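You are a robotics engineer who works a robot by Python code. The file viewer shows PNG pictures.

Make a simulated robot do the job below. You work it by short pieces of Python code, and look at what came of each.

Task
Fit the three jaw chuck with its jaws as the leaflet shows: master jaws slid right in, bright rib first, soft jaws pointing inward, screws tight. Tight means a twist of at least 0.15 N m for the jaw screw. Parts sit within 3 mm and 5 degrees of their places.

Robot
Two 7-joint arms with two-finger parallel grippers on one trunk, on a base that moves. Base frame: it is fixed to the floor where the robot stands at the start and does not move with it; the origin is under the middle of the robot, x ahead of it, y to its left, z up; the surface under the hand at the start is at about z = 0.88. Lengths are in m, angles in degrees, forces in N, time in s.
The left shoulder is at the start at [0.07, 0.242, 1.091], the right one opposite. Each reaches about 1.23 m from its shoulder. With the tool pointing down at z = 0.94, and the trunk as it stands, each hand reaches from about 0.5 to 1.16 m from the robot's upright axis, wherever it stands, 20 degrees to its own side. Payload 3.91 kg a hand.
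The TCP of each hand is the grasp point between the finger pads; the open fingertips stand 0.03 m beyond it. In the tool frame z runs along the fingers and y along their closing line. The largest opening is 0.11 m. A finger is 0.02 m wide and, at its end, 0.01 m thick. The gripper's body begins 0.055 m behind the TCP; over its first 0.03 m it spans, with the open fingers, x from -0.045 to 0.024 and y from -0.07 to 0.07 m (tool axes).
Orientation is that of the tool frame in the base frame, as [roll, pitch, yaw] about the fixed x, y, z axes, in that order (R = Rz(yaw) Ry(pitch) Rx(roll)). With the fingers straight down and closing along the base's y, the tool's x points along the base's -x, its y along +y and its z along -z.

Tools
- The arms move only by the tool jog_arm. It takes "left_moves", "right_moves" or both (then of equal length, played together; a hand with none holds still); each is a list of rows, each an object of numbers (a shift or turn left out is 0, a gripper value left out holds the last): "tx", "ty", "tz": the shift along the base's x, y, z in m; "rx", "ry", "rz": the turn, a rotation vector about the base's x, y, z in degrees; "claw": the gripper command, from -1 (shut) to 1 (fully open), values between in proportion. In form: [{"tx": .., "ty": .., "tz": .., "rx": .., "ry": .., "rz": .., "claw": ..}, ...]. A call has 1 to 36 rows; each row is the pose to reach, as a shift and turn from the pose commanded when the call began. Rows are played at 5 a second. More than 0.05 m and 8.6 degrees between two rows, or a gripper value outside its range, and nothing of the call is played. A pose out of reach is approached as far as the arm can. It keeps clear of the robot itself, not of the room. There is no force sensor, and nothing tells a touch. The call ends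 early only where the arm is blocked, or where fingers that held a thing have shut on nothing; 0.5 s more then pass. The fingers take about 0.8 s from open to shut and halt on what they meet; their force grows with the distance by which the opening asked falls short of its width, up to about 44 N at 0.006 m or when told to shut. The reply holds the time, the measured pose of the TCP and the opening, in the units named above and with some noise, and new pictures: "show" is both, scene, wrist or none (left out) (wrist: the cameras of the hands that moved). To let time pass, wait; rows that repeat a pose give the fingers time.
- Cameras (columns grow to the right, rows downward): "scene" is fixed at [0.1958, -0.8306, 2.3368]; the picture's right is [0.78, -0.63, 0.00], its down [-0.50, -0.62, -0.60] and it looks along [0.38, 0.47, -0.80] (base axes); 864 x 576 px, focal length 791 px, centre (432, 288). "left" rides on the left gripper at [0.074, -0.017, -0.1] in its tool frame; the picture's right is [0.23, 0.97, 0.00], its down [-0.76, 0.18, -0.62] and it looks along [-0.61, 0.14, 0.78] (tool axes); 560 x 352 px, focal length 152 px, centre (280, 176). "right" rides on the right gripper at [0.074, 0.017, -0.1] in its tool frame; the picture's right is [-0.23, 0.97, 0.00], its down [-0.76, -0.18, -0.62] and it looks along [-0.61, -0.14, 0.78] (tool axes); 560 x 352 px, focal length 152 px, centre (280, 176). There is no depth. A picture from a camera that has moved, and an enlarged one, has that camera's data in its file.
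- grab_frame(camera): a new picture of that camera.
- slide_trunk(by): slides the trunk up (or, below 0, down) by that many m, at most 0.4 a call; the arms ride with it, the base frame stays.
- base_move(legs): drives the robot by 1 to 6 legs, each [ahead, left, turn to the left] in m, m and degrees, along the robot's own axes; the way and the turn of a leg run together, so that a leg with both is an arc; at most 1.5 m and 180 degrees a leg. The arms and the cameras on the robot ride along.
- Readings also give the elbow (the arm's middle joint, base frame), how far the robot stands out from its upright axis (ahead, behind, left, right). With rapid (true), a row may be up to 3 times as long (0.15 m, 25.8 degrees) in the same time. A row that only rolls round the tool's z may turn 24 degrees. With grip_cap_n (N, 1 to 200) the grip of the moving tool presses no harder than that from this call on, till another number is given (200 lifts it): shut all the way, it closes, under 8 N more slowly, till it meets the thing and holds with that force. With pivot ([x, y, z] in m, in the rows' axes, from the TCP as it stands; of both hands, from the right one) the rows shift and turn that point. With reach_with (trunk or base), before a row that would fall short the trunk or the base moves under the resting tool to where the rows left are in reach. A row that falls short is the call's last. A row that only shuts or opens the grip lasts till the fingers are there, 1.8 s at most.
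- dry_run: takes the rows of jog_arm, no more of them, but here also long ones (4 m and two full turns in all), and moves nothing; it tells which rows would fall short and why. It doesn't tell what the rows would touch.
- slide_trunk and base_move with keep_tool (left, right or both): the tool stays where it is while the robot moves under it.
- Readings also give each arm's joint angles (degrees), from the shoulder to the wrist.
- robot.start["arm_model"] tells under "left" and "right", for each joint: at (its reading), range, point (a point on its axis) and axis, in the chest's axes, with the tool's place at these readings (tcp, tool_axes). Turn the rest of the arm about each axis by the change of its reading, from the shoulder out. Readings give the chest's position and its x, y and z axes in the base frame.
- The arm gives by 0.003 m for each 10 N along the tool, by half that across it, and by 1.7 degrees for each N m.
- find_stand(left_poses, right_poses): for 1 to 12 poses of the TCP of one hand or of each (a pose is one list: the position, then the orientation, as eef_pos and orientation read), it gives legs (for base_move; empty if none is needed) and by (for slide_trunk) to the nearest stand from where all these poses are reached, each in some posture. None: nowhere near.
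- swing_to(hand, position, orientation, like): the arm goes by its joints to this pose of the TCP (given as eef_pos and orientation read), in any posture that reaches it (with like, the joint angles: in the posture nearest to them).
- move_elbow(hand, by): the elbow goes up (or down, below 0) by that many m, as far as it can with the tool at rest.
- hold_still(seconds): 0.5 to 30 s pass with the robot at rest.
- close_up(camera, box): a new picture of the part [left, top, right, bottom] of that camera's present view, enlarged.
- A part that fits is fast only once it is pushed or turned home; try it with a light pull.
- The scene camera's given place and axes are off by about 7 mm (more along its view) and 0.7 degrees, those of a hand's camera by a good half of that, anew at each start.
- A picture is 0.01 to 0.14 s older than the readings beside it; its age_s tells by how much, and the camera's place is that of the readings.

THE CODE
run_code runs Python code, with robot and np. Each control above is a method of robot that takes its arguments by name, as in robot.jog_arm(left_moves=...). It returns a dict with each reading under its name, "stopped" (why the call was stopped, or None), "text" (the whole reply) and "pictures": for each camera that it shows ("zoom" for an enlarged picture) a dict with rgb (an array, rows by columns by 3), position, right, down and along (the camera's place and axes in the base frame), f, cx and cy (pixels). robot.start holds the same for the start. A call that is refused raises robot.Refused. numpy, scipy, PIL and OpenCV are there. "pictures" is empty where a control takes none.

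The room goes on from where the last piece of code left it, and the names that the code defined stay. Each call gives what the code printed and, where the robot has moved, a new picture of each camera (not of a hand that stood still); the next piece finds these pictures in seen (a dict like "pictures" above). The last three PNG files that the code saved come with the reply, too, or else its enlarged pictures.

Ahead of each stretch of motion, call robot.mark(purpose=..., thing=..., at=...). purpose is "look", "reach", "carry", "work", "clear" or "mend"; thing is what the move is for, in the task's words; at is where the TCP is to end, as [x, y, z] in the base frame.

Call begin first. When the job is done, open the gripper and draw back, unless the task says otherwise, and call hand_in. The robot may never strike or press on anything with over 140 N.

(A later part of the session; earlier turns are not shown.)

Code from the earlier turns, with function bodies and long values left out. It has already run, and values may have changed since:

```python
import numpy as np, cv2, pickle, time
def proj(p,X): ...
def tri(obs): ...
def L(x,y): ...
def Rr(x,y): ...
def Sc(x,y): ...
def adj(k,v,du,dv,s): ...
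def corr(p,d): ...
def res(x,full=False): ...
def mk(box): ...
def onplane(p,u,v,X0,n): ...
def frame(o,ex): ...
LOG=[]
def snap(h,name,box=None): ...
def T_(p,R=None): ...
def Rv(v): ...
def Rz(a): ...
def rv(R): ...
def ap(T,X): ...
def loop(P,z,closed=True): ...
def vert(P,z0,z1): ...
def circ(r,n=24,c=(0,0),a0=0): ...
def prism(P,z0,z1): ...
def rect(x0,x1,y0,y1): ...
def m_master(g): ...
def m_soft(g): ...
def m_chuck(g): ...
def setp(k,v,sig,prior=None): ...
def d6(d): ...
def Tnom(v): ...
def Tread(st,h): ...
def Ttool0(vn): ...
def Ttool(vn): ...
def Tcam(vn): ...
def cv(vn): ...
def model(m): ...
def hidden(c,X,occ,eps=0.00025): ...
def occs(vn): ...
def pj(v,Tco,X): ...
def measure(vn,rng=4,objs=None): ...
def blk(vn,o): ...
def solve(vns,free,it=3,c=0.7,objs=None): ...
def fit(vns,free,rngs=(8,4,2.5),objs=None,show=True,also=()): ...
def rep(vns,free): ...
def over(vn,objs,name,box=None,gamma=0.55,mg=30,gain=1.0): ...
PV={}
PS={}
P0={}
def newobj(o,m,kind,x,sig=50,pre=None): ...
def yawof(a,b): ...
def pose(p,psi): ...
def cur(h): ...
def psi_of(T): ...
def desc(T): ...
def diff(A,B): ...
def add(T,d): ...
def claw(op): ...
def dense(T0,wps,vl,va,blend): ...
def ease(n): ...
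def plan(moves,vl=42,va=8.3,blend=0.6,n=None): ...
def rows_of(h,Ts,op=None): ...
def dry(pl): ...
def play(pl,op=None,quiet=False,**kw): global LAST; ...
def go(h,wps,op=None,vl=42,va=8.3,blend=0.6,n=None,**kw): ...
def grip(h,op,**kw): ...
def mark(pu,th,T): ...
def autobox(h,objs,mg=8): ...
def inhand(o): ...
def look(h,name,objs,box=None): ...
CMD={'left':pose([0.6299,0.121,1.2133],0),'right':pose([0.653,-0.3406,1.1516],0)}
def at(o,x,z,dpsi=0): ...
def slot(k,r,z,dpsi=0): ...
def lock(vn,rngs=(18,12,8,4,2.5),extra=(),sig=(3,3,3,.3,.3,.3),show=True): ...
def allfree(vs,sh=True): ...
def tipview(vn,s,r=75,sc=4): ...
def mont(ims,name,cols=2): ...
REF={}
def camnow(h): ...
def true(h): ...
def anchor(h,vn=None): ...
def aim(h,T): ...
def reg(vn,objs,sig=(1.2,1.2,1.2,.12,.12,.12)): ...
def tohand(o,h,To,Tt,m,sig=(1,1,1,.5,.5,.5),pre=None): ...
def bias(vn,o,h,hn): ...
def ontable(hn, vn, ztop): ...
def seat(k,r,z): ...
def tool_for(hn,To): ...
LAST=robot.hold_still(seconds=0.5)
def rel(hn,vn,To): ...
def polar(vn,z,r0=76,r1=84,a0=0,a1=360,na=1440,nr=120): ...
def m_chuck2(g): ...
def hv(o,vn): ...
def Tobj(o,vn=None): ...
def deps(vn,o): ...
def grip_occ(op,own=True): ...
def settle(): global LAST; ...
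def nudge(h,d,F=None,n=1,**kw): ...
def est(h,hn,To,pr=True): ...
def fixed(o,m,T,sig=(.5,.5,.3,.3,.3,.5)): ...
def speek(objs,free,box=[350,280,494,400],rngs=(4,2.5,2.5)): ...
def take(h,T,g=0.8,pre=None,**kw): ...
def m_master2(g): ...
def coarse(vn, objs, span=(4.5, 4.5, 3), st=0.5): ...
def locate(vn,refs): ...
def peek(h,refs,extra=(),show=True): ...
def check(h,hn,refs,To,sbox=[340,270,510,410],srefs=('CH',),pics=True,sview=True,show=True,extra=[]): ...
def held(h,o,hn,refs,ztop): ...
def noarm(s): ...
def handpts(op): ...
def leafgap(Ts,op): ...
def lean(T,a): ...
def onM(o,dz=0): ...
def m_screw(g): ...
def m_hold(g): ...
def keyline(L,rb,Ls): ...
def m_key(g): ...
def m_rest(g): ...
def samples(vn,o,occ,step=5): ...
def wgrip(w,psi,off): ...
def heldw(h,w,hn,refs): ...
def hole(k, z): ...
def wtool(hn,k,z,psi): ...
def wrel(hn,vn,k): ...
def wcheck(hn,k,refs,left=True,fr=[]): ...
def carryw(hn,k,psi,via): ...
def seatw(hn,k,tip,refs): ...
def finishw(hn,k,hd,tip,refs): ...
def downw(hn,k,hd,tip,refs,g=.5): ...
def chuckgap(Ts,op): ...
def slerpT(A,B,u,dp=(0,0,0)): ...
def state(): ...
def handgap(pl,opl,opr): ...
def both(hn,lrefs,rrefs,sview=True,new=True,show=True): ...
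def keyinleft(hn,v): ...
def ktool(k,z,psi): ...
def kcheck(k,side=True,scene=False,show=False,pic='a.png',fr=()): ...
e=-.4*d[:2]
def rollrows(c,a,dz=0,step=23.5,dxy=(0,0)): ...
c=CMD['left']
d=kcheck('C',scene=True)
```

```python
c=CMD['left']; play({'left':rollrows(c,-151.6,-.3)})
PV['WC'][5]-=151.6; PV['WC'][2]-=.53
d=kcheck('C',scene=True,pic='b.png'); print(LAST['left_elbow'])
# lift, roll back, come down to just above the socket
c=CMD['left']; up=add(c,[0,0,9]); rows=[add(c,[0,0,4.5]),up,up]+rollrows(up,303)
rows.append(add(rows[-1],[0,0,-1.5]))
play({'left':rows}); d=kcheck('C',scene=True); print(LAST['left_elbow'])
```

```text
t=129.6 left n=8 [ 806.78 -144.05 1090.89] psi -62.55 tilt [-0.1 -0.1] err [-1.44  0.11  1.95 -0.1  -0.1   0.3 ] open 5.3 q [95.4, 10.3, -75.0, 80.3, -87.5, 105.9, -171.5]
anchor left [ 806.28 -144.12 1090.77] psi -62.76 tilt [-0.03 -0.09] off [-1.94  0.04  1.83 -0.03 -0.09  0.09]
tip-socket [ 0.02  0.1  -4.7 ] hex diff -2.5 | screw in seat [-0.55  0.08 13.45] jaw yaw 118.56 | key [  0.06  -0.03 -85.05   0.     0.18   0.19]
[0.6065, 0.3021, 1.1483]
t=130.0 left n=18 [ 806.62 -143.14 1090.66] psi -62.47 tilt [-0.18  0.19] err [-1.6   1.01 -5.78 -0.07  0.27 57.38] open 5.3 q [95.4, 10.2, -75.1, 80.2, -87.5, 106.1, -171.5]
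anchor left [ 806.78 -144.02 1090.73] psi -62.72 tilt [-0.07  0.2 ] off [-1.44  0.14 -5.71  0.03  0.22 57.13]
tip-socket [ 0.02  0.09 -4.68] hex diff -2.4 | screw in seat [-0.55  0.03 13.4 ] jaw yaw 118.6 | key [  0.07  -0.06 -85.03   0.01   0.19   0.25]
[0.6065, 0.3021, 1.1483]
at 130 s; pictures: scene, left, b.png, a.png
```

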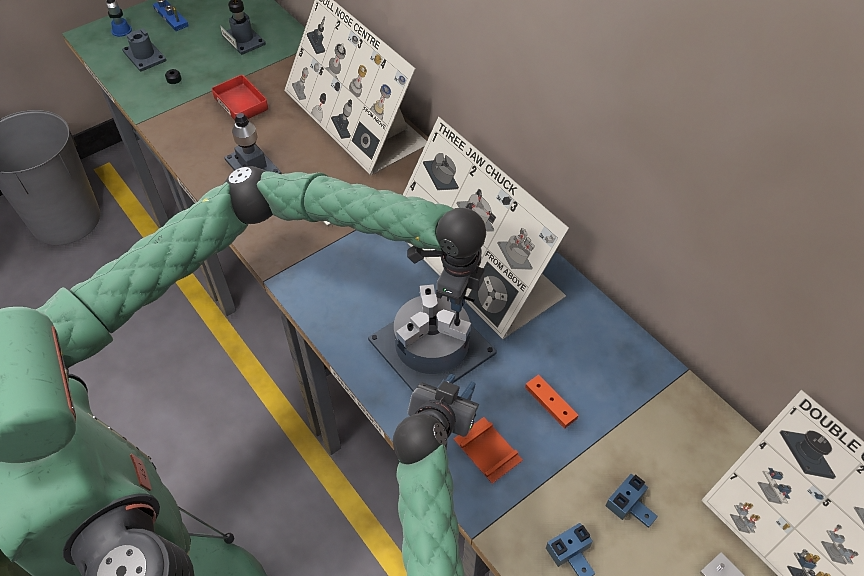

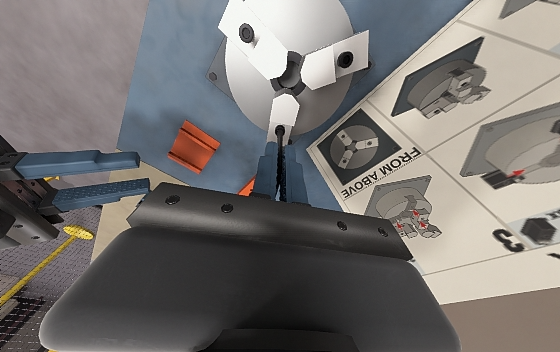

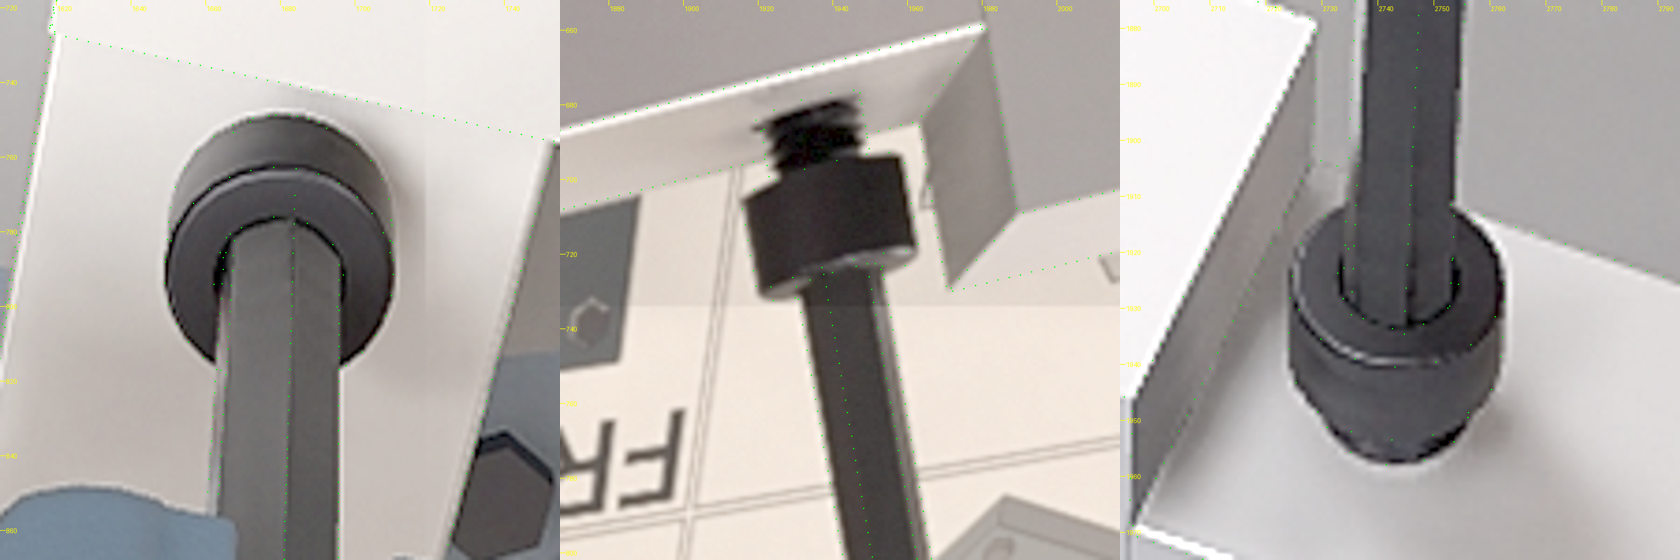

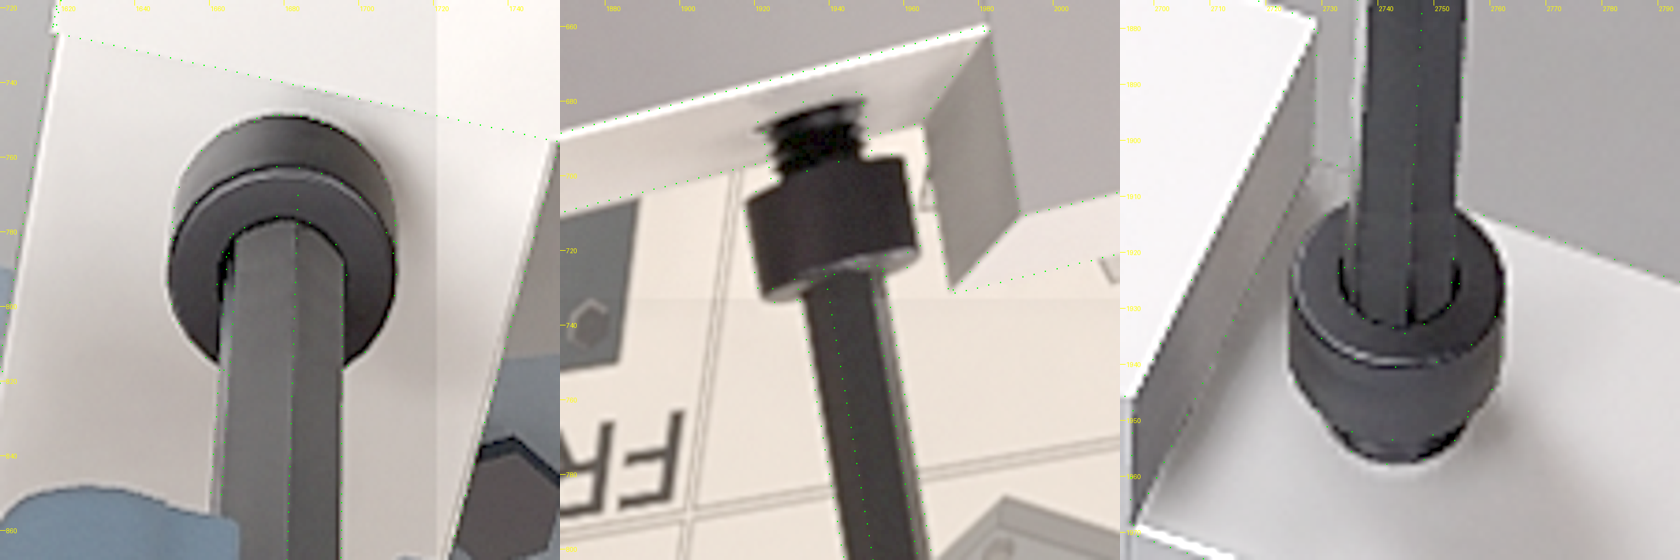

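```python
import inspect
import dis
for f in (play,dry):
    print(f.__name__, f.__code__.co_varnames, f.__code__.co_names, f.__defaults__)
dis.dis(play)
for l in LOG[-3:]: print(l[0],l[1],desc(l[2]),desc(l[3]),l[4],l[5])
print(desc(c))
print([k for k in LAST.keys()])
```

```text
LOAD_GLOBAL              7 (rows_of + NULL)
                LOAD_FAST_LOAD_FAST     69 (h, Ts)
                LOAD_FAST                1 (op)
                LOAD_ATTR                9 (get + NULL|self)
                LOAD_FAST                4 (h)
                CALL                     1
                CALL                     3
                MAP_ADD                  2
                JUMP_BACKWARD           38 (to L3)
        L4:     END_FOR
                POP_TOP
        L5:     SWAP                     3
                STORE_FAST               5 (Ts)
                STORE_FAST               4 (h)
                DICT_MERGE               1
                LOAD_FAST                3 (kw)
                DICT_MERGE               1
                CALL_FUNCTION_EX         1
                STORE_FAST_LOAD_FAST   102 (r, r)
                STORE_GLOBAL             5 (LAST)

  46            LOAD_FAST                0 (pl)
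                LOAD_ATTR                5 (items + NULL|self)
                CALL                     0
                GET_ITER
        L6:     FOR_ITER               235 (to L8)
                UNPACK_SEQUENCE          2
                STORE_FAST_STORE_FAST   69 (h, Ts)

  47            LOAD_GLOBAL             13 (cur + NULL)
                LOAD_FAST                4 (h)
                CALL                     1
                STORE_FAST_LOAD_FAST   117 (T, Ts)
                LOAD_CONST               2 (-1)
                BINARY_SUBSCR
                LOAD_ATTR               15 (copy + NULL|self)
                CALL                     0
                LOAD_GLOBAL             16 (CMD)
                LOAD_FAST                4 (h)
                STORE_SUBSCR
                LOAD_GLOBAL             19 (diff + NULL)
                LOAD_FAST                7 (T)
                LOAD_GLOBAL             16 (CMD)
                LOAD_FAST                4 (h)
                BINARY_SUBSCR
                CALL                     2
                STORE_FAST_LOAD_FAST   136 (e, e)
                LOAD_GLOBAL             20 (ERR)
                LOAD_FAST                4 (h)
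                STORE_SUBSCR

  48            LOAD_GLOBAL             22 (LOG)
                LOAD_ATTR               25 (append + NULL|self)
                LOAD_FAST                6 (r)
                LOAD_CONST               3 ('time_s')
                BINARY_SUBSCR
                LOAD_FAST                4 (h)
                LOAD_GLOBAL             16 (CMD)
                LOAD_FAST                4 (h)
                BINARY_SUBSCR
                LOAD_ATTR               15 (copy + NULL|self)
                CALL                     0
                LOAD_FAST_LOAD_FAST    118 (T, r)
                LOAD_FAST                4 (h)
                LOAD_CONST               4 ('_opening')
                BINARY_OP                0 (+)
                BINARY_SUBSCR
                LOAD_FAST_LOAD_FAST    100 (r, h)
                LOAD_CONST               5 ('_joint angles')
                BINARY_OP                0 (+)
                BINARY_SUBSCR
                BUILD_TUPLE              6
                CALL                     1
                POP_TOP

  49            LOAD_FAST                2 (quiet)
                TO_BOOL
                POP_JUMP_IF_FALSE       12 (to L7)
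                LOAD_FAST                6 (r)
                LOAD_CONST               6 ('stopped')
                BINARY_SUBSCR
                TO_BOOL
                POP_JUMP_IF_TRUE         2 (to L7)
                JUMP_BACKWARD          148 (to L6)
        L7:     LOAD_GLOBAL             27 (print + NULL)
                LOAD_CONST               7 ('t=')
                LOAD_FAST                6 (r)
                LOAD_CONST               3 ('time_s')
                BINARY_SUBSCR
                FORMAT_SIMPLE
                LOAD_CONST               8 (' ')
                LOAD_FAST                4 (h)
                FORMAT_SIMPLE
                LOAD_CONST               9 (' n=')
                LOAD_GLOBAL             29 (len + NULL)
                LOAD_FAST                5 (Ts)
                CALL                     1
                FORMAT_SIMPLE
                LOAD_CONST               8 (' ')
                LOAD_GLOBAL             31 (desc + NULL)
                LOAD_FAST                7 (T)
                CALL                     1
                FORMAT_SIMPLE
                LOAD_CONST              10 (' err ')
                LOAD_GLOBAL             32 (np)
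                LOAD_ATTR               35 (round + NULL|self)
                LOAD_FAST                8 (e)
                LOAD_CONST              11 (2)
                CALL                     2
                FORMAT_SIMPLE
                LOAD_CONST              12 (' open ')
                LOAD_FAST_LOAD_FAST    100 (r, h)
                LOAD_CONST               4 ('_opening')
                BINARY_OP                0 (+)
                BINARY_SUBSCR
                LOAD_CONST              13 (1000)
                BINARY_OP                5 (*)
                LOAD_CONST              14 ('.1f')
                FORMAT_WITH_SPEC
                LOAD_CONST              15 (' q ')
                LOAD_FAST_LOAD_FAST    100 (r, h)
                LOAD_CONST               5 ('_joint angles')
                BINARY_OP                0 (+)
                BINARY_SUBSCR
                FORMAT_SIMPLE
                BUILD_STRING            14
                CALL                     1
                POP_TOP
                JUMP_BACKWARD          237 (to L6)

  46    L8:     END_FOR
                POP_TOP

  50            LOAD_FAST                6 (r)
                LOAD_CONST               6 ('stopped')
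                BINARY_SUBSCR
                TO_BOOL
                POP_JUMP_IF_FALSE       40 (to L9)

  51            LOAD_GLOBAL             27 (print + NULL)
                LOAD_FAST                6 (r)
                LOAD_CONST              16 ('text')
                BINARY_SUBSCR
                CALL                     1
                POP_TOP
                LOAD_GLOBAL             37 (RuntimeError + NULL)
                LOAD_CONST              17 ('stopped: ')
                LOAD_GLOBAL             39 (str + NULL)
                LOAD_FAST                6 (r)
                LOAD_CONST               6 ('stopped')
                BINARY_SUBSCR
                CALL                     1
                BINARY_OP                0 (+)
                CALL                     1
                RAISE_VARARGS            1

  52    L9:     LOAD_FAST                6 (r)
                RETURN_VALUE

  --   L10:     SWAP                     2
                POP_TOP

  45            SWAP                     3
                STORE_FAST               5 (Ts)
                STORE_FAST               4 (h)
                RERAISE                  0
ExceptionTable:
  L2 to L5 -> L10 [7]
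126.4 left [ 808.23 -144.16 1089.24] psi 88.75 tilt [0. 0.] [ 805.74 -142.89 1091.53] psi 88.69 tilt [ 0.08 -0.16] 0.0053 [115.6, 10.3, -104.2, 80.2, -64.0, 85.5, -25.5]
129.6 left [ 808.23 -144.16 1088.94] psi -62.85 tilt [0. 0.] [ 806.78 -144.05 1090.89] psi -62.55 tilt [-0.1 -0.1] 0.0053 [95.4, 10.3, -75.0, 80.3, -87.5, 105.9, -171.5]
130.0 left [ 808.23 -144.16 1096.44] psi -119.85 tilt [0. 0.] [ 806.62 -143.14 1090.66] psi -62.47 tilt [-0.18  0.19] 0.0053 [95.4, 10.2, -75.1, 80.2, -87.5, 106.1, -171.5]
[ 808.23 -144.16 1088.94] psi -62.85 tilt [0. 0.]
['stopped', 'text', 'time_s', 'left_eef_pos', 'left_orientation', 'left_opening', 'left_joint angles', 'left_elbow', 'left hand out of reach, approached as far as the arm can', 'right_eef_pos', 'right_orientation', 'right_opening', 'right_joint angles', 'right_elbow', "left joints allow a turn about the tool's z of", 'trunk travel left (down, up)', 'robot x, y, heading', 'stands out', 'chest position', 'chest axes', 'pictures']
at 130 s; pictures: none, as the robot has not moved
```

```python
CMD['left']=c.copy()
d=kcheck('C',scene=True)
for a in (0,1,2,3):
    c1=add(c,[0,0,4.0,0,0,a]); c2=add(c,[0,0,8,0,0,a])
    rows=rows_of('left',[c1,c2],None)
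    r=robot.dry_run(left_moves=rows); print(a,r['text'][:400]); print()
print(rows)
```

```text
anchor left [ 806.78 -144.02 1090.73] psi -62.72 tilt [-0.07  0.2 ] off [-1.44  0.14  1.79 -0.07  0.2   0.13]
tip-socket [ 0.01  0.1  -4.68] hex diff -2.4 | screw in seat [-0.56  0.02 13.4 ] jaw yaw 118.6 | key [  0.07  -0.05 -85.03   0.01   0.2    0.24]
0 every row is in reach

1 every row is in reach

2 every row is in reach

3 every row is in reach

[{'tx': 0.0, 'ty': 0.0, 'tz': 0.004, 'rx': 0.0, 'ry': 0.0, 'rz': 3.0}, {'tx': 0.0, 'ty': 0.0, 'tz': 0.008, 'rx': 0.0, 'ry': 0.0, 'rz': 3.0}]
at 130 s; pictures: scene, a.png
```

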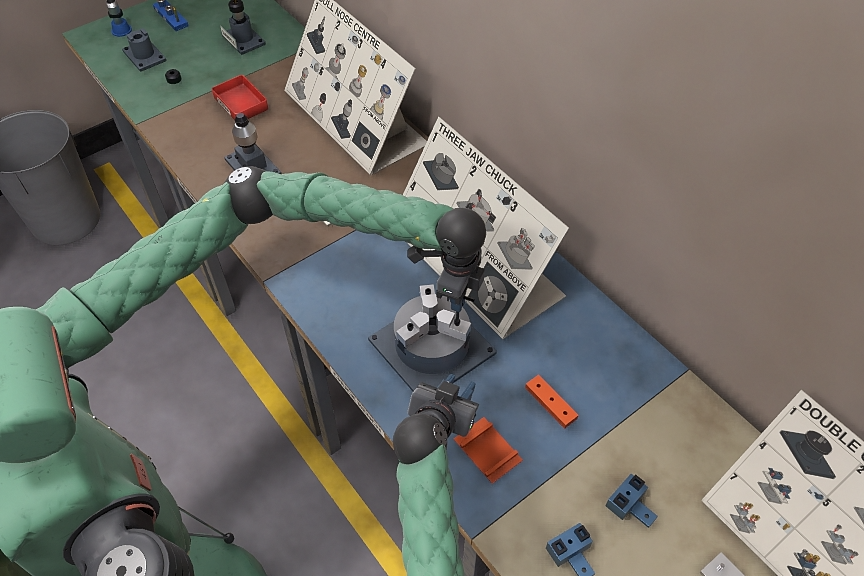

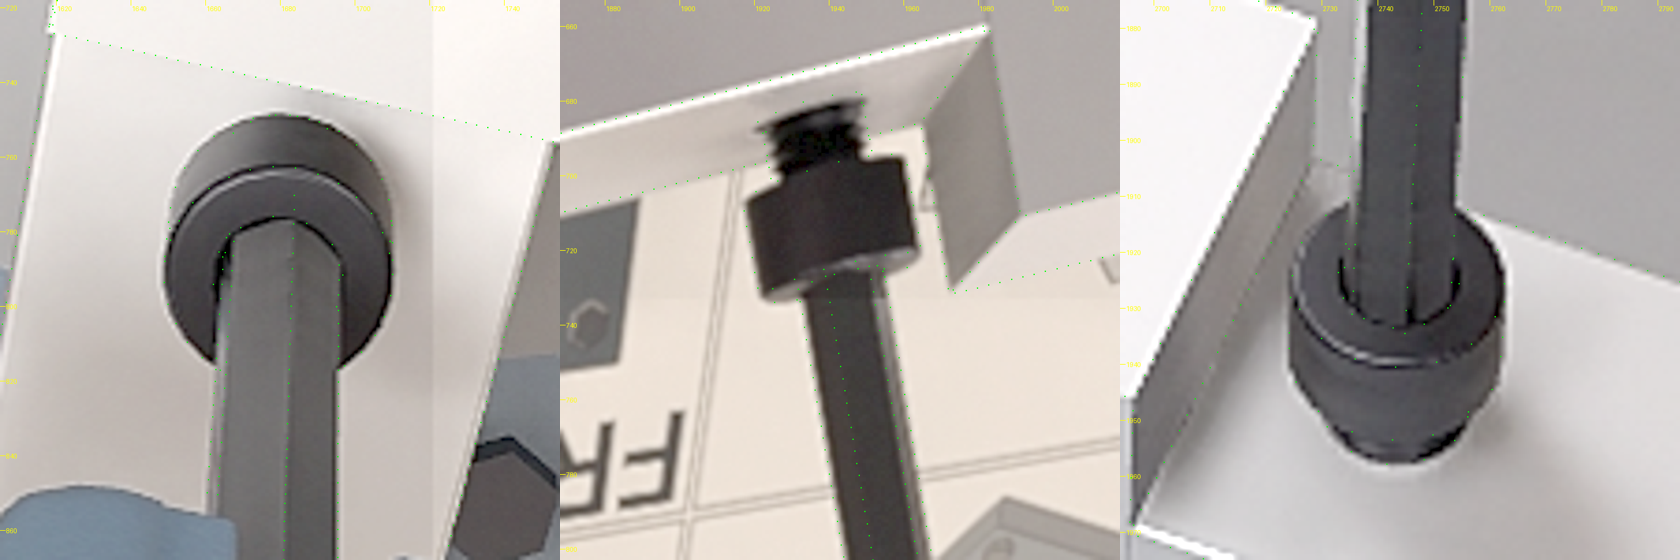

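```python
_play0=play
class Short(Exception): pass
def play(pl,op=None,quiet=False,**kw):
    prev={h:CMD[h].copy() for h in pl}
    r=_play0(pl,op or {},quiet=quiet,**kw)
    if 'out of reach' in r['text'] or 'blocked' in r['text']:
        print(r['text']); globals()['SHORT']=(prev,pl); raise Short('short')
    return r
c=CMD['left'].copy()
c1=add(c,[0,0,4.5,0,0,2.5]); c2=add(c,[0,0,9,0,0,3])
rows=[c1,c2]+rollrows(c2,300,-1.5)
mark('work','jaw screw',rows[-1])
r=play({'left':rows})
print(r["left joints allow a turn about the tool's z of"])
d=kcheck('C',scene=True)
```

```text
t=133.6 left n=16 [ 808.09 -141.85 1097.37] psi -119.51 tilt [0.04 0.26] err [-0.13  2.31  0.93  0.04  0.26  0.34] open 5.3 q [114.3, 10.5, -101.9, 79.6, -65.3, 87.5, 126.5]
[300.0, -50.0]
anchor left [ 808.63 -143.24 1097.6 ] psi -119.76 tilt [0.09 0.26] off [0.4  0.91 1.16 0.09 0.26 0.09]
tip-socket [1.53 0.63 2.15] hex diff 0.5 | screw in seat [-0.17 -0.43 13.41] jaw yaw 118.91 | key [  0.04  -0.04 -85.06   0.01   0.18   0.23]
at 134 s; pictures: scene, left, a.png
```

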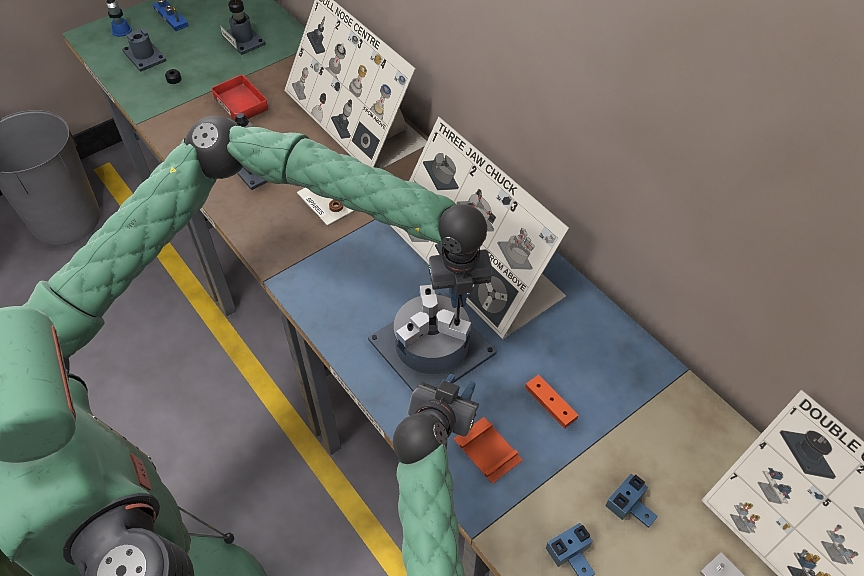

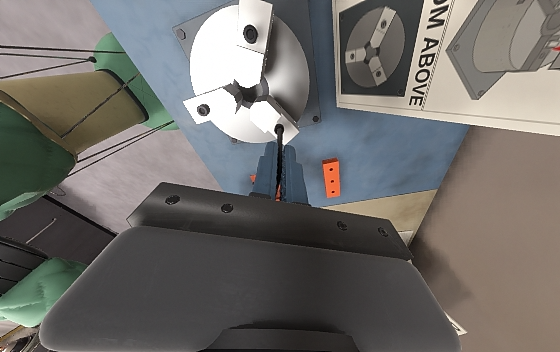

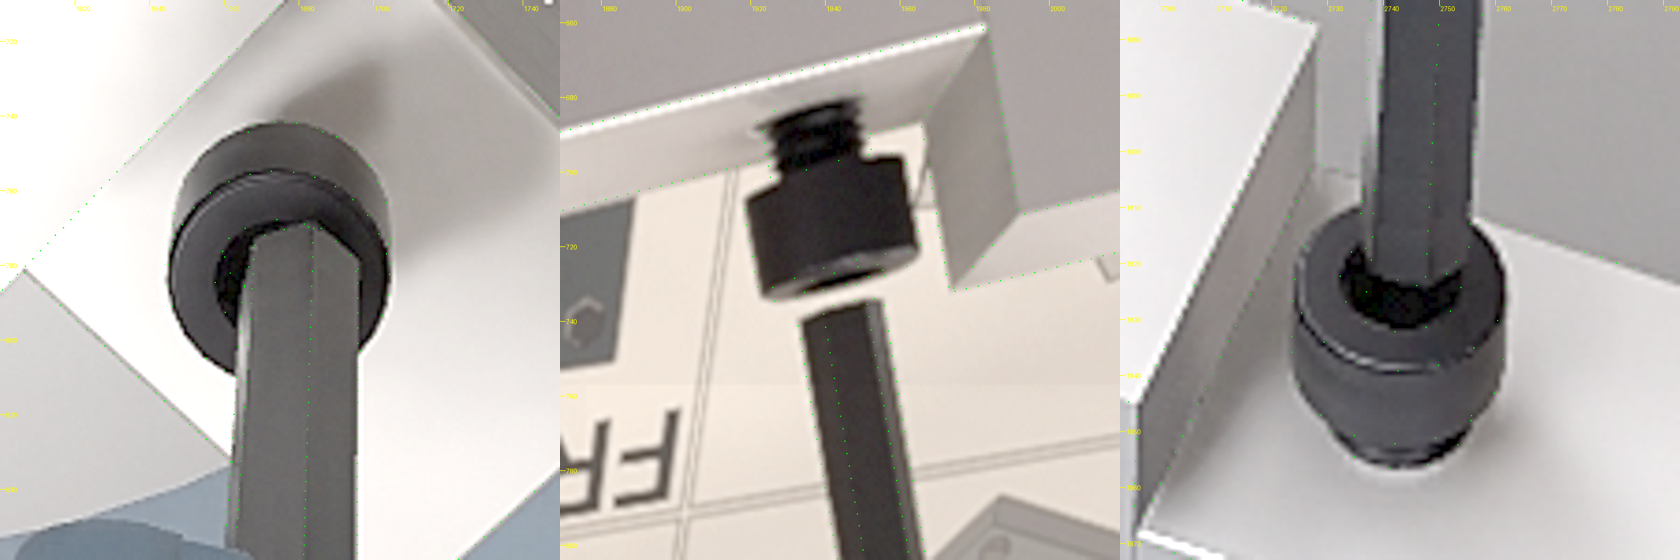

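```python
c=CMD['left'].copy()
r=play({'left':[add(c,[-.7*d[0],-.7*d[1],-1.0])]})
d=kcheck('C',scene=True)
```

```text
t=134.3 left n=1 [ 805.47 -142.96 1096.28] psi -119.82 tilt [-0.04  0.29] err [-1.69  1.64  0.84 -0.04  0.29  0.03] open 5.3 q [114.3, 10.5, -101.9, 79.9, -65.4, 87.4, 126.5]
anchor left [ 806.49 -144.23 1096.91] psi -119.98 tilt [0.1  0.23] off [-0.67  0.37  1.47  0.1   0.23 -0.13]
tip-socket [-0.58 -0.33  1.48] hex diff 0.3 | screw in seat [-0.19 -0.43 13.38] jaw yaw 118.93 | key [  0.03  -0.04 -85.07   0.01   0.18   0.22]
at 134 s; pictures: scene, a.png
```

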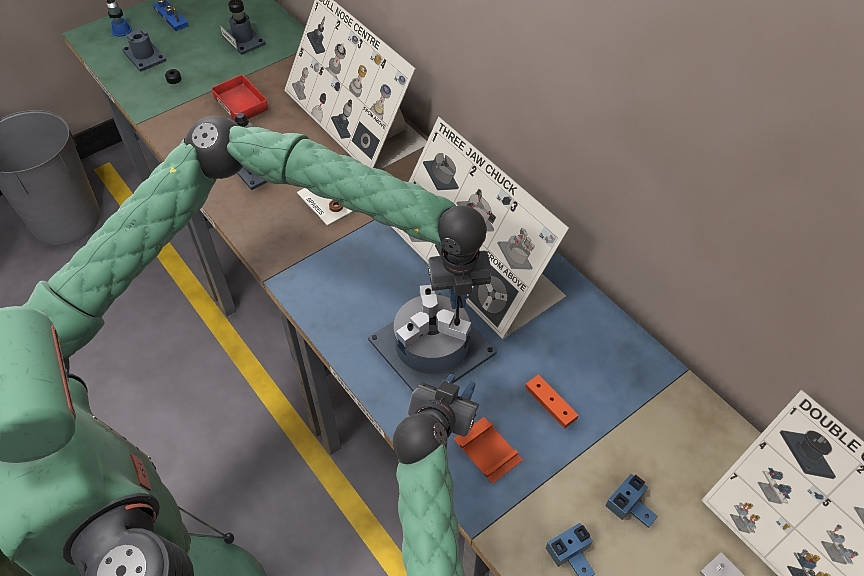

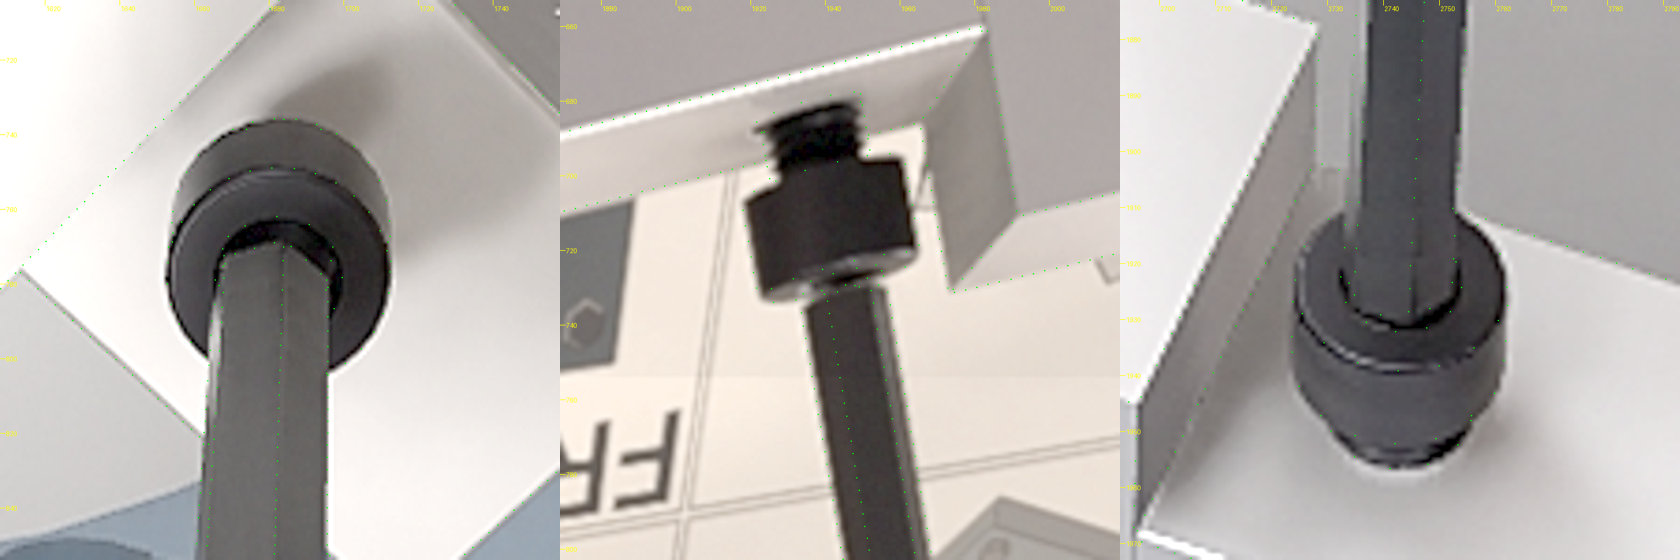

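```python
c=CMD['left'].copy(); dz=-(d[2]+4.5+0.8)
r=play({'left':[add(c,[-.55*d[0],-.55*d[1],dz*u]) for u in (.25,.6,1)]})
d=kcheck('C',scene=True)
```

```text
t=135.5 left n=3 [ 806.29 -142.63 1090.54] psi -119.40 tilt [0.03 0.05] err [-1.18  1.79  1.88  0.03  0.05  0.45] open 5.3 q [114.1, 10.6, -102.1, 80.2, -65.7, 86.9, 127.1]
anchor left [ 806.77 -143.82 1090.69] psi -119.66 tilt [0.02 0.09] off [-0.71  0.6   2.03  0.02  0.09  0.19]
tip-socket [-0.08 -0.06 -4.69] hex diff 0.6 | screw in seat [-0.16 -0.41 13.34] jaw yaw 118.92 | key [  0.06  -0.05 -85.06   0.01   0.18   0.22]
at 135 s; pictures: scene, left, a.png
```

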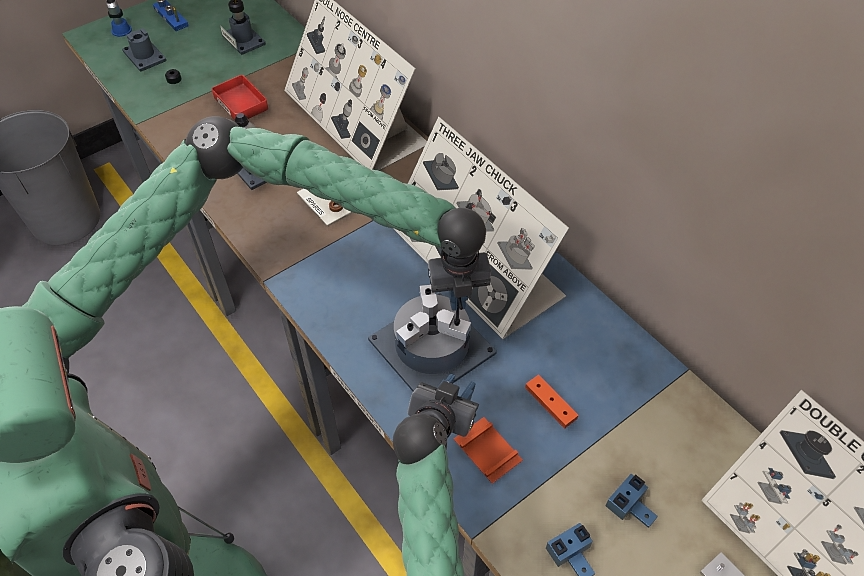

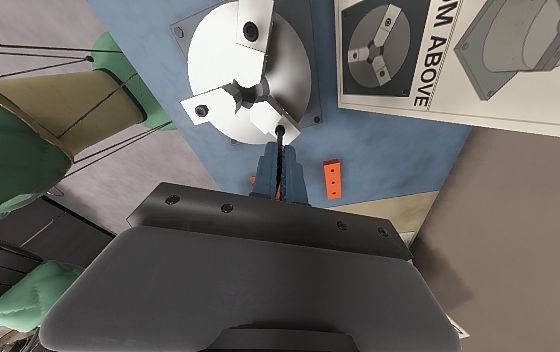

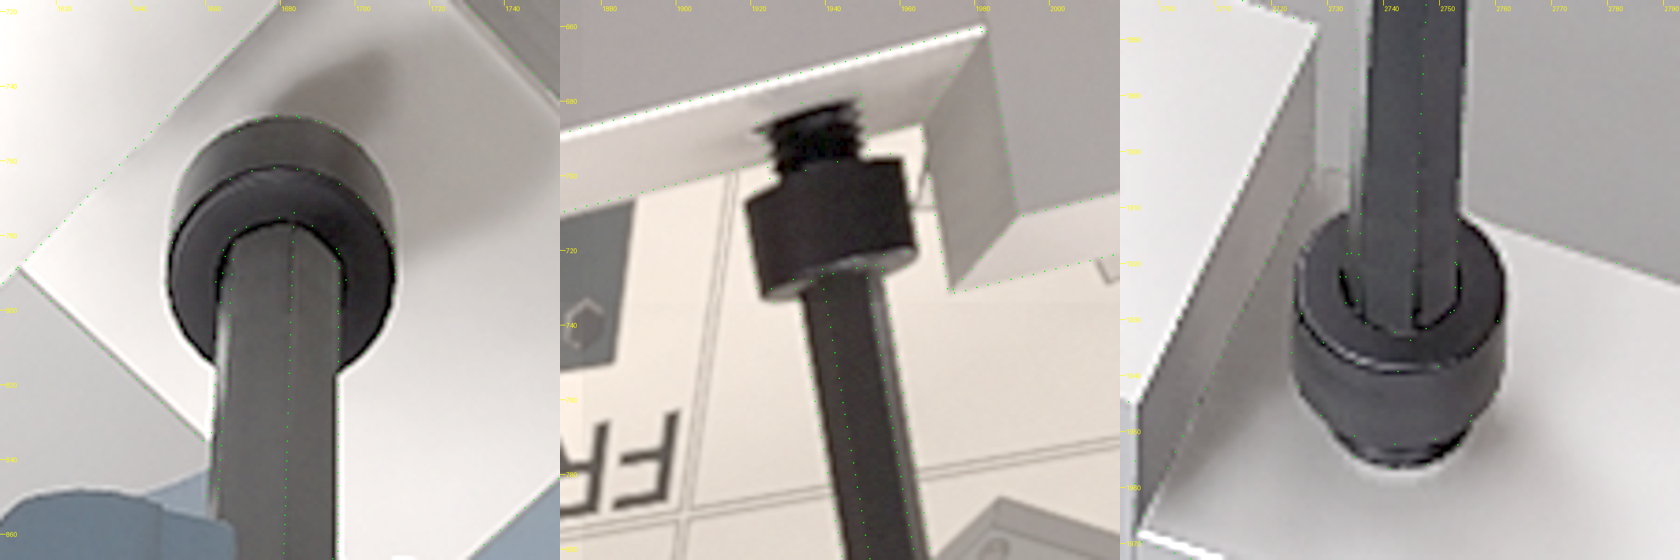

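```python
def stroke(k,ang,back=300,dxy=(0,0)):
    c=CMD['left'].copy(); rows=rollrows(c,-ang,-ang/360*1.25,dxy=dxy); e=rows[-1]
    c2=add(e,[0,0,9,0,0,3]); rows+=[add(e,[0,0,4.5,0,0,2.5]),c2]+rollrows(c2,back,0,dxy=(-dxy[0],-dxy[1]))
    rows+=[add(rows[-1],[0,0,-2])]
    mark('work','jaw screw',rows[-1])
    play({'left':rows}); PV['W'+k][5]-=ang-3; PV['W'+k][2]-=(ang-3)/360*1.25
    return kcheck(k,scene=True)
def insert(k,d,side=True):
    for i in range(2):
        if np.hypot(*d[:2])<.75: break
        c=CMD['left'].copy(); play({'left':[add(c,[-.5*d[0],-.5*d[1],-max(0,d[2]-1.0)])]}); d=kcheck(k,side=side,scene=True)
    assert np.hypot(*d[:2])<.9
    c=CMD['left'].copy(); dz=-(d[2]+4.5+0.8)
    play({'left':[add(c,[-.55*d[0],-.55*d[1],dz*u]) for u in (.25,.6,1)]})
    d=kcheck(k,side=side,scene=True); assert d[2]<-4, 'not in'
    return d
d=stroke('C',295)
```

```text
t=142.0 left n=31 [ 805.79 -142.74 1095.32] psi -111.57 tilt [0.16 0.24] err [-1.68  1.68  0.68  0.16  0.24  0.28] open 5.3 q [115.0, 10.4, -103.0, 80.0, -64.5, 86.6, 134.4]
anchor left [ 806.42 -144.04 1095.2 ] psi -111.76 tilt [0.16 0.24] off [-1.06  0.38  0.56  0.16  0.24  0.09]
tip-socket [-0.2   0.01  0.84] hex diff 0.5 | screw in seat [-0.    0.01 12.3 ] jaw yaw 118.27 | key [  0.02  -0.06 -85.08   0.     0.18   0.23]
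at 142 s; pictures: scene, left, a.png
```

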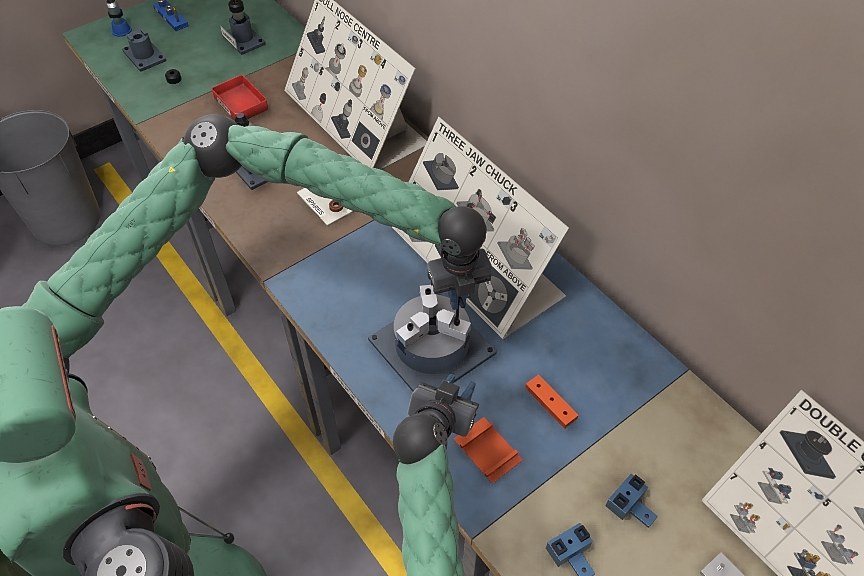

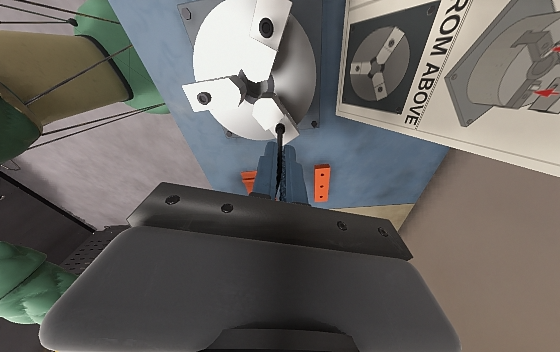

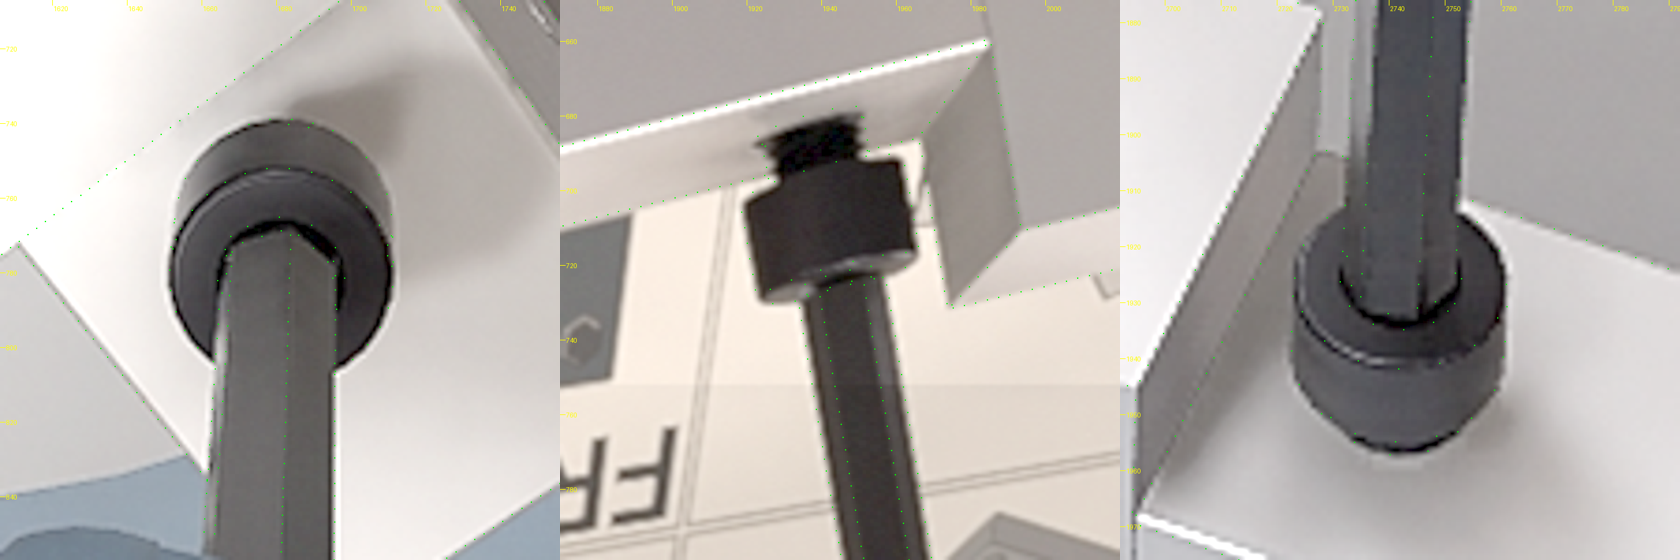

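```python
for i in range(2):
    d=insert('C',d); d=stroke('C',303)
```

```text
t=142.9 left n=3 [ 805.29 -142.85 1089.52] psi -111.64 tilt [0.09 0.3 ] err [-2.29  1.58  1.03  0.09  0.3   0.21] open 5.3 q [114.7, 10.4, -103.2, 80.2, -64.8, 86.3, 134.5]
anchor left [ 806.64 -144.02 1089.95] psi -111.88 tilt [0.14 0.26] off [-0.95  0.41  1.46  0.14  0.26 -0.03]
tip-socket [-0.04 -0.03 -4.46] hex diff 0.4 | screw in seat [ 0.02 -0.   12.38] jaw yaw 118.26 | key [  0.05  -0.08 -85.05   0.01   0.19   0.24]
t=149.5 left n=31 [ 806.51 -142.27 1095.68] psi -111.65 tilt [0.01 0.39] err [-1.07  2.16  1.24  0.01  0.39  0.2 ] open 5.3 q [114.9, 10.4, -102.9, 79.9, -64.6, 86.7, 134.3]
anchor left [ 807.24 -143.52 1095.3 ] psi -111.86 tilt [0.07 0.3 ] off [-0.35  0.9   0.86  0.07  0.3  -0.01]
tip-socket [0.44 0.33 1.92] hex diff 0.4 | screw in seat [ 0.06 -0.1  11.34] jaw yaw 118.23 | key [ -0.    -0.09 -85.07   0.01   0.19   0.21]
t=150.6 left n=3 [ 805.26 -142.56 1088.25] psi -111.76 tilt [-0.05  0.13] err [-2.08  2.04  1.02 -0.05  0.13  0.09] open 5.3 q [114.6, 10.5, -103.1, 80.4, -65.0, 86.2, 134.5]
anchor left [ 806.29 -143.93 1088.7 ] psi -111.98 tilt [0.1  0.14] off [-1.05  0.68  1.48  0.1   0.14 -0.13]
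tip-socket [-0.11 -0.07 -4.7 ] hex diff 0.3 | screw in seat [ 0.12  0.01 11.37] jaw yaw 118.21 | key [  0.03  -0.06 -85.06   0.01   0.17   0.19]
t=157.2 left n=31 [ 806.39 -142.82 1094.94] psi -111.51 tilt [-0.1   0.29] err [-0.95  1.78  1.77 -0.09  0.29  0.34] open 5.3 q [115.2, 10.3, -103.4, 79.9, -64.2, 86.3, 134.3]
anchor left [ 806.69 -144.2  1094.5 ] psi -111.74 tilt [0.06 0.32] off [-0.66  0.41  1.32  0.06  0.32  0.11]
tip-socket [-0.06 -0.31  2.15] hex diff 0.5 | screw in seat [ 0.03 -0.03 10.29] jaw yaw 118.05 | key [ -0.    -0.07 -85.08   0.01   0.2    0.17]
at 157 s; pictures: scene, a.png
```

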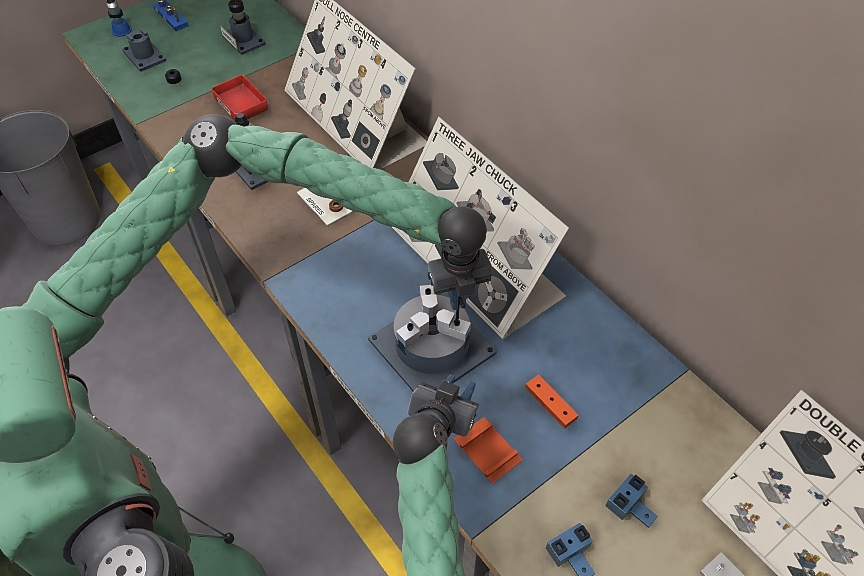

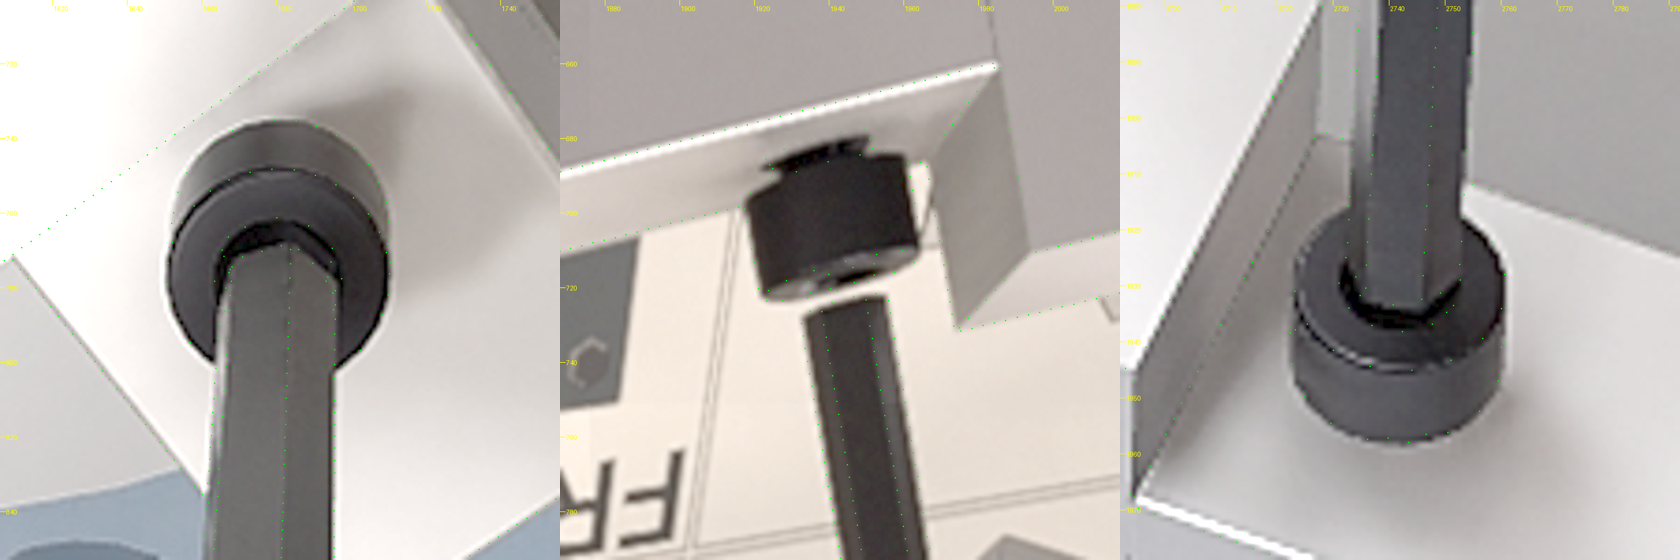

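```python
d=insert('C',d); d=stroke('C',303)
vr=REF['right']; u=proj(cv(vr),Tobj('WC')[:3,3]-[0,0,.005]); q=40
over(vr,['WC','SC','hK'],None,box=np.r_[u-q,u+q],gain=1.5).resize((960,960)).save('b.png')
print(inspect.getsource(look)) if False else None
print([k for k in PV if not k.startswith('v_')])
```

```text
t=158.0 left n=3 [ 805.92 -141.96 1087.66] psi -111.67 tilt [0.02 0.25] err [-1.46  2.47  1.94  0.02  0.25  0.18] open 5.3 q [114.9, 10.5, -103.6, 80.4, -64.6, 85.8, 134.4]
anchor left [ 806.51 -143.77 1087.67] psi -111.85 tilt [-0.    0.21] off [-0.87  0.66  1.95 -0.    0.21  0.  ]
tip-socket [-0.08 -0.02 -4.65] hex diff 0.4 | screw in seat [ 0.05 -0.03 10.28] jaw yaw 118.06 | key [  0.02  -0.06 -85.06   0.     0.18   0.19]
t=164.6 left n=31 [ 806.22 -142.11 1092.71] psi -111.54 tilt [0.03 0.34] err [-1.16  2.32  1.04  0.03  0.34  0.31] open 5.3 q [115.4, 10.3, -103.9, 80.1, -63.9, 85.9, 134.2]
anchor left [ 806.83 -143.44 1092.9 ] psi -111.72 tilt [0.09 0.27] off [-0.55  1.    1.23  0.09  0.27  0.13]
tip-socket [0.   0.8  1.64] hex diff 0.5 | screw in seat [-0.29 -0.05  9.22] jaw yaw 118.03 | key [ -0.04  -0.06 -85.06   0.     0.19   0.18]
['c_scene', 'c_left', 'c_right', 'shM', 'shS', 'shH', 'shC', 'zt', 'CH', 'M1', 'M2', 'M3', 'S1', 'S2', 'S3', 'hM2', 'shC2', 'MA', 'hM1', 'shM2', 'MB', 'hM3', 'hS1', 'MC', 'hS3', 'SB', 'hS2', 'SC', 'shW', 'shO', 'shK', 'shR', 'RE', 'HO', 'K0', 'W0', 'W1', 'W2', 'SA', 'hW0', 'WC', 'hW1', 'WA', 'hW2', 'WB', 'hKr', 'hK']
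at 165 s; pictures: scene, a.png, b.png
```

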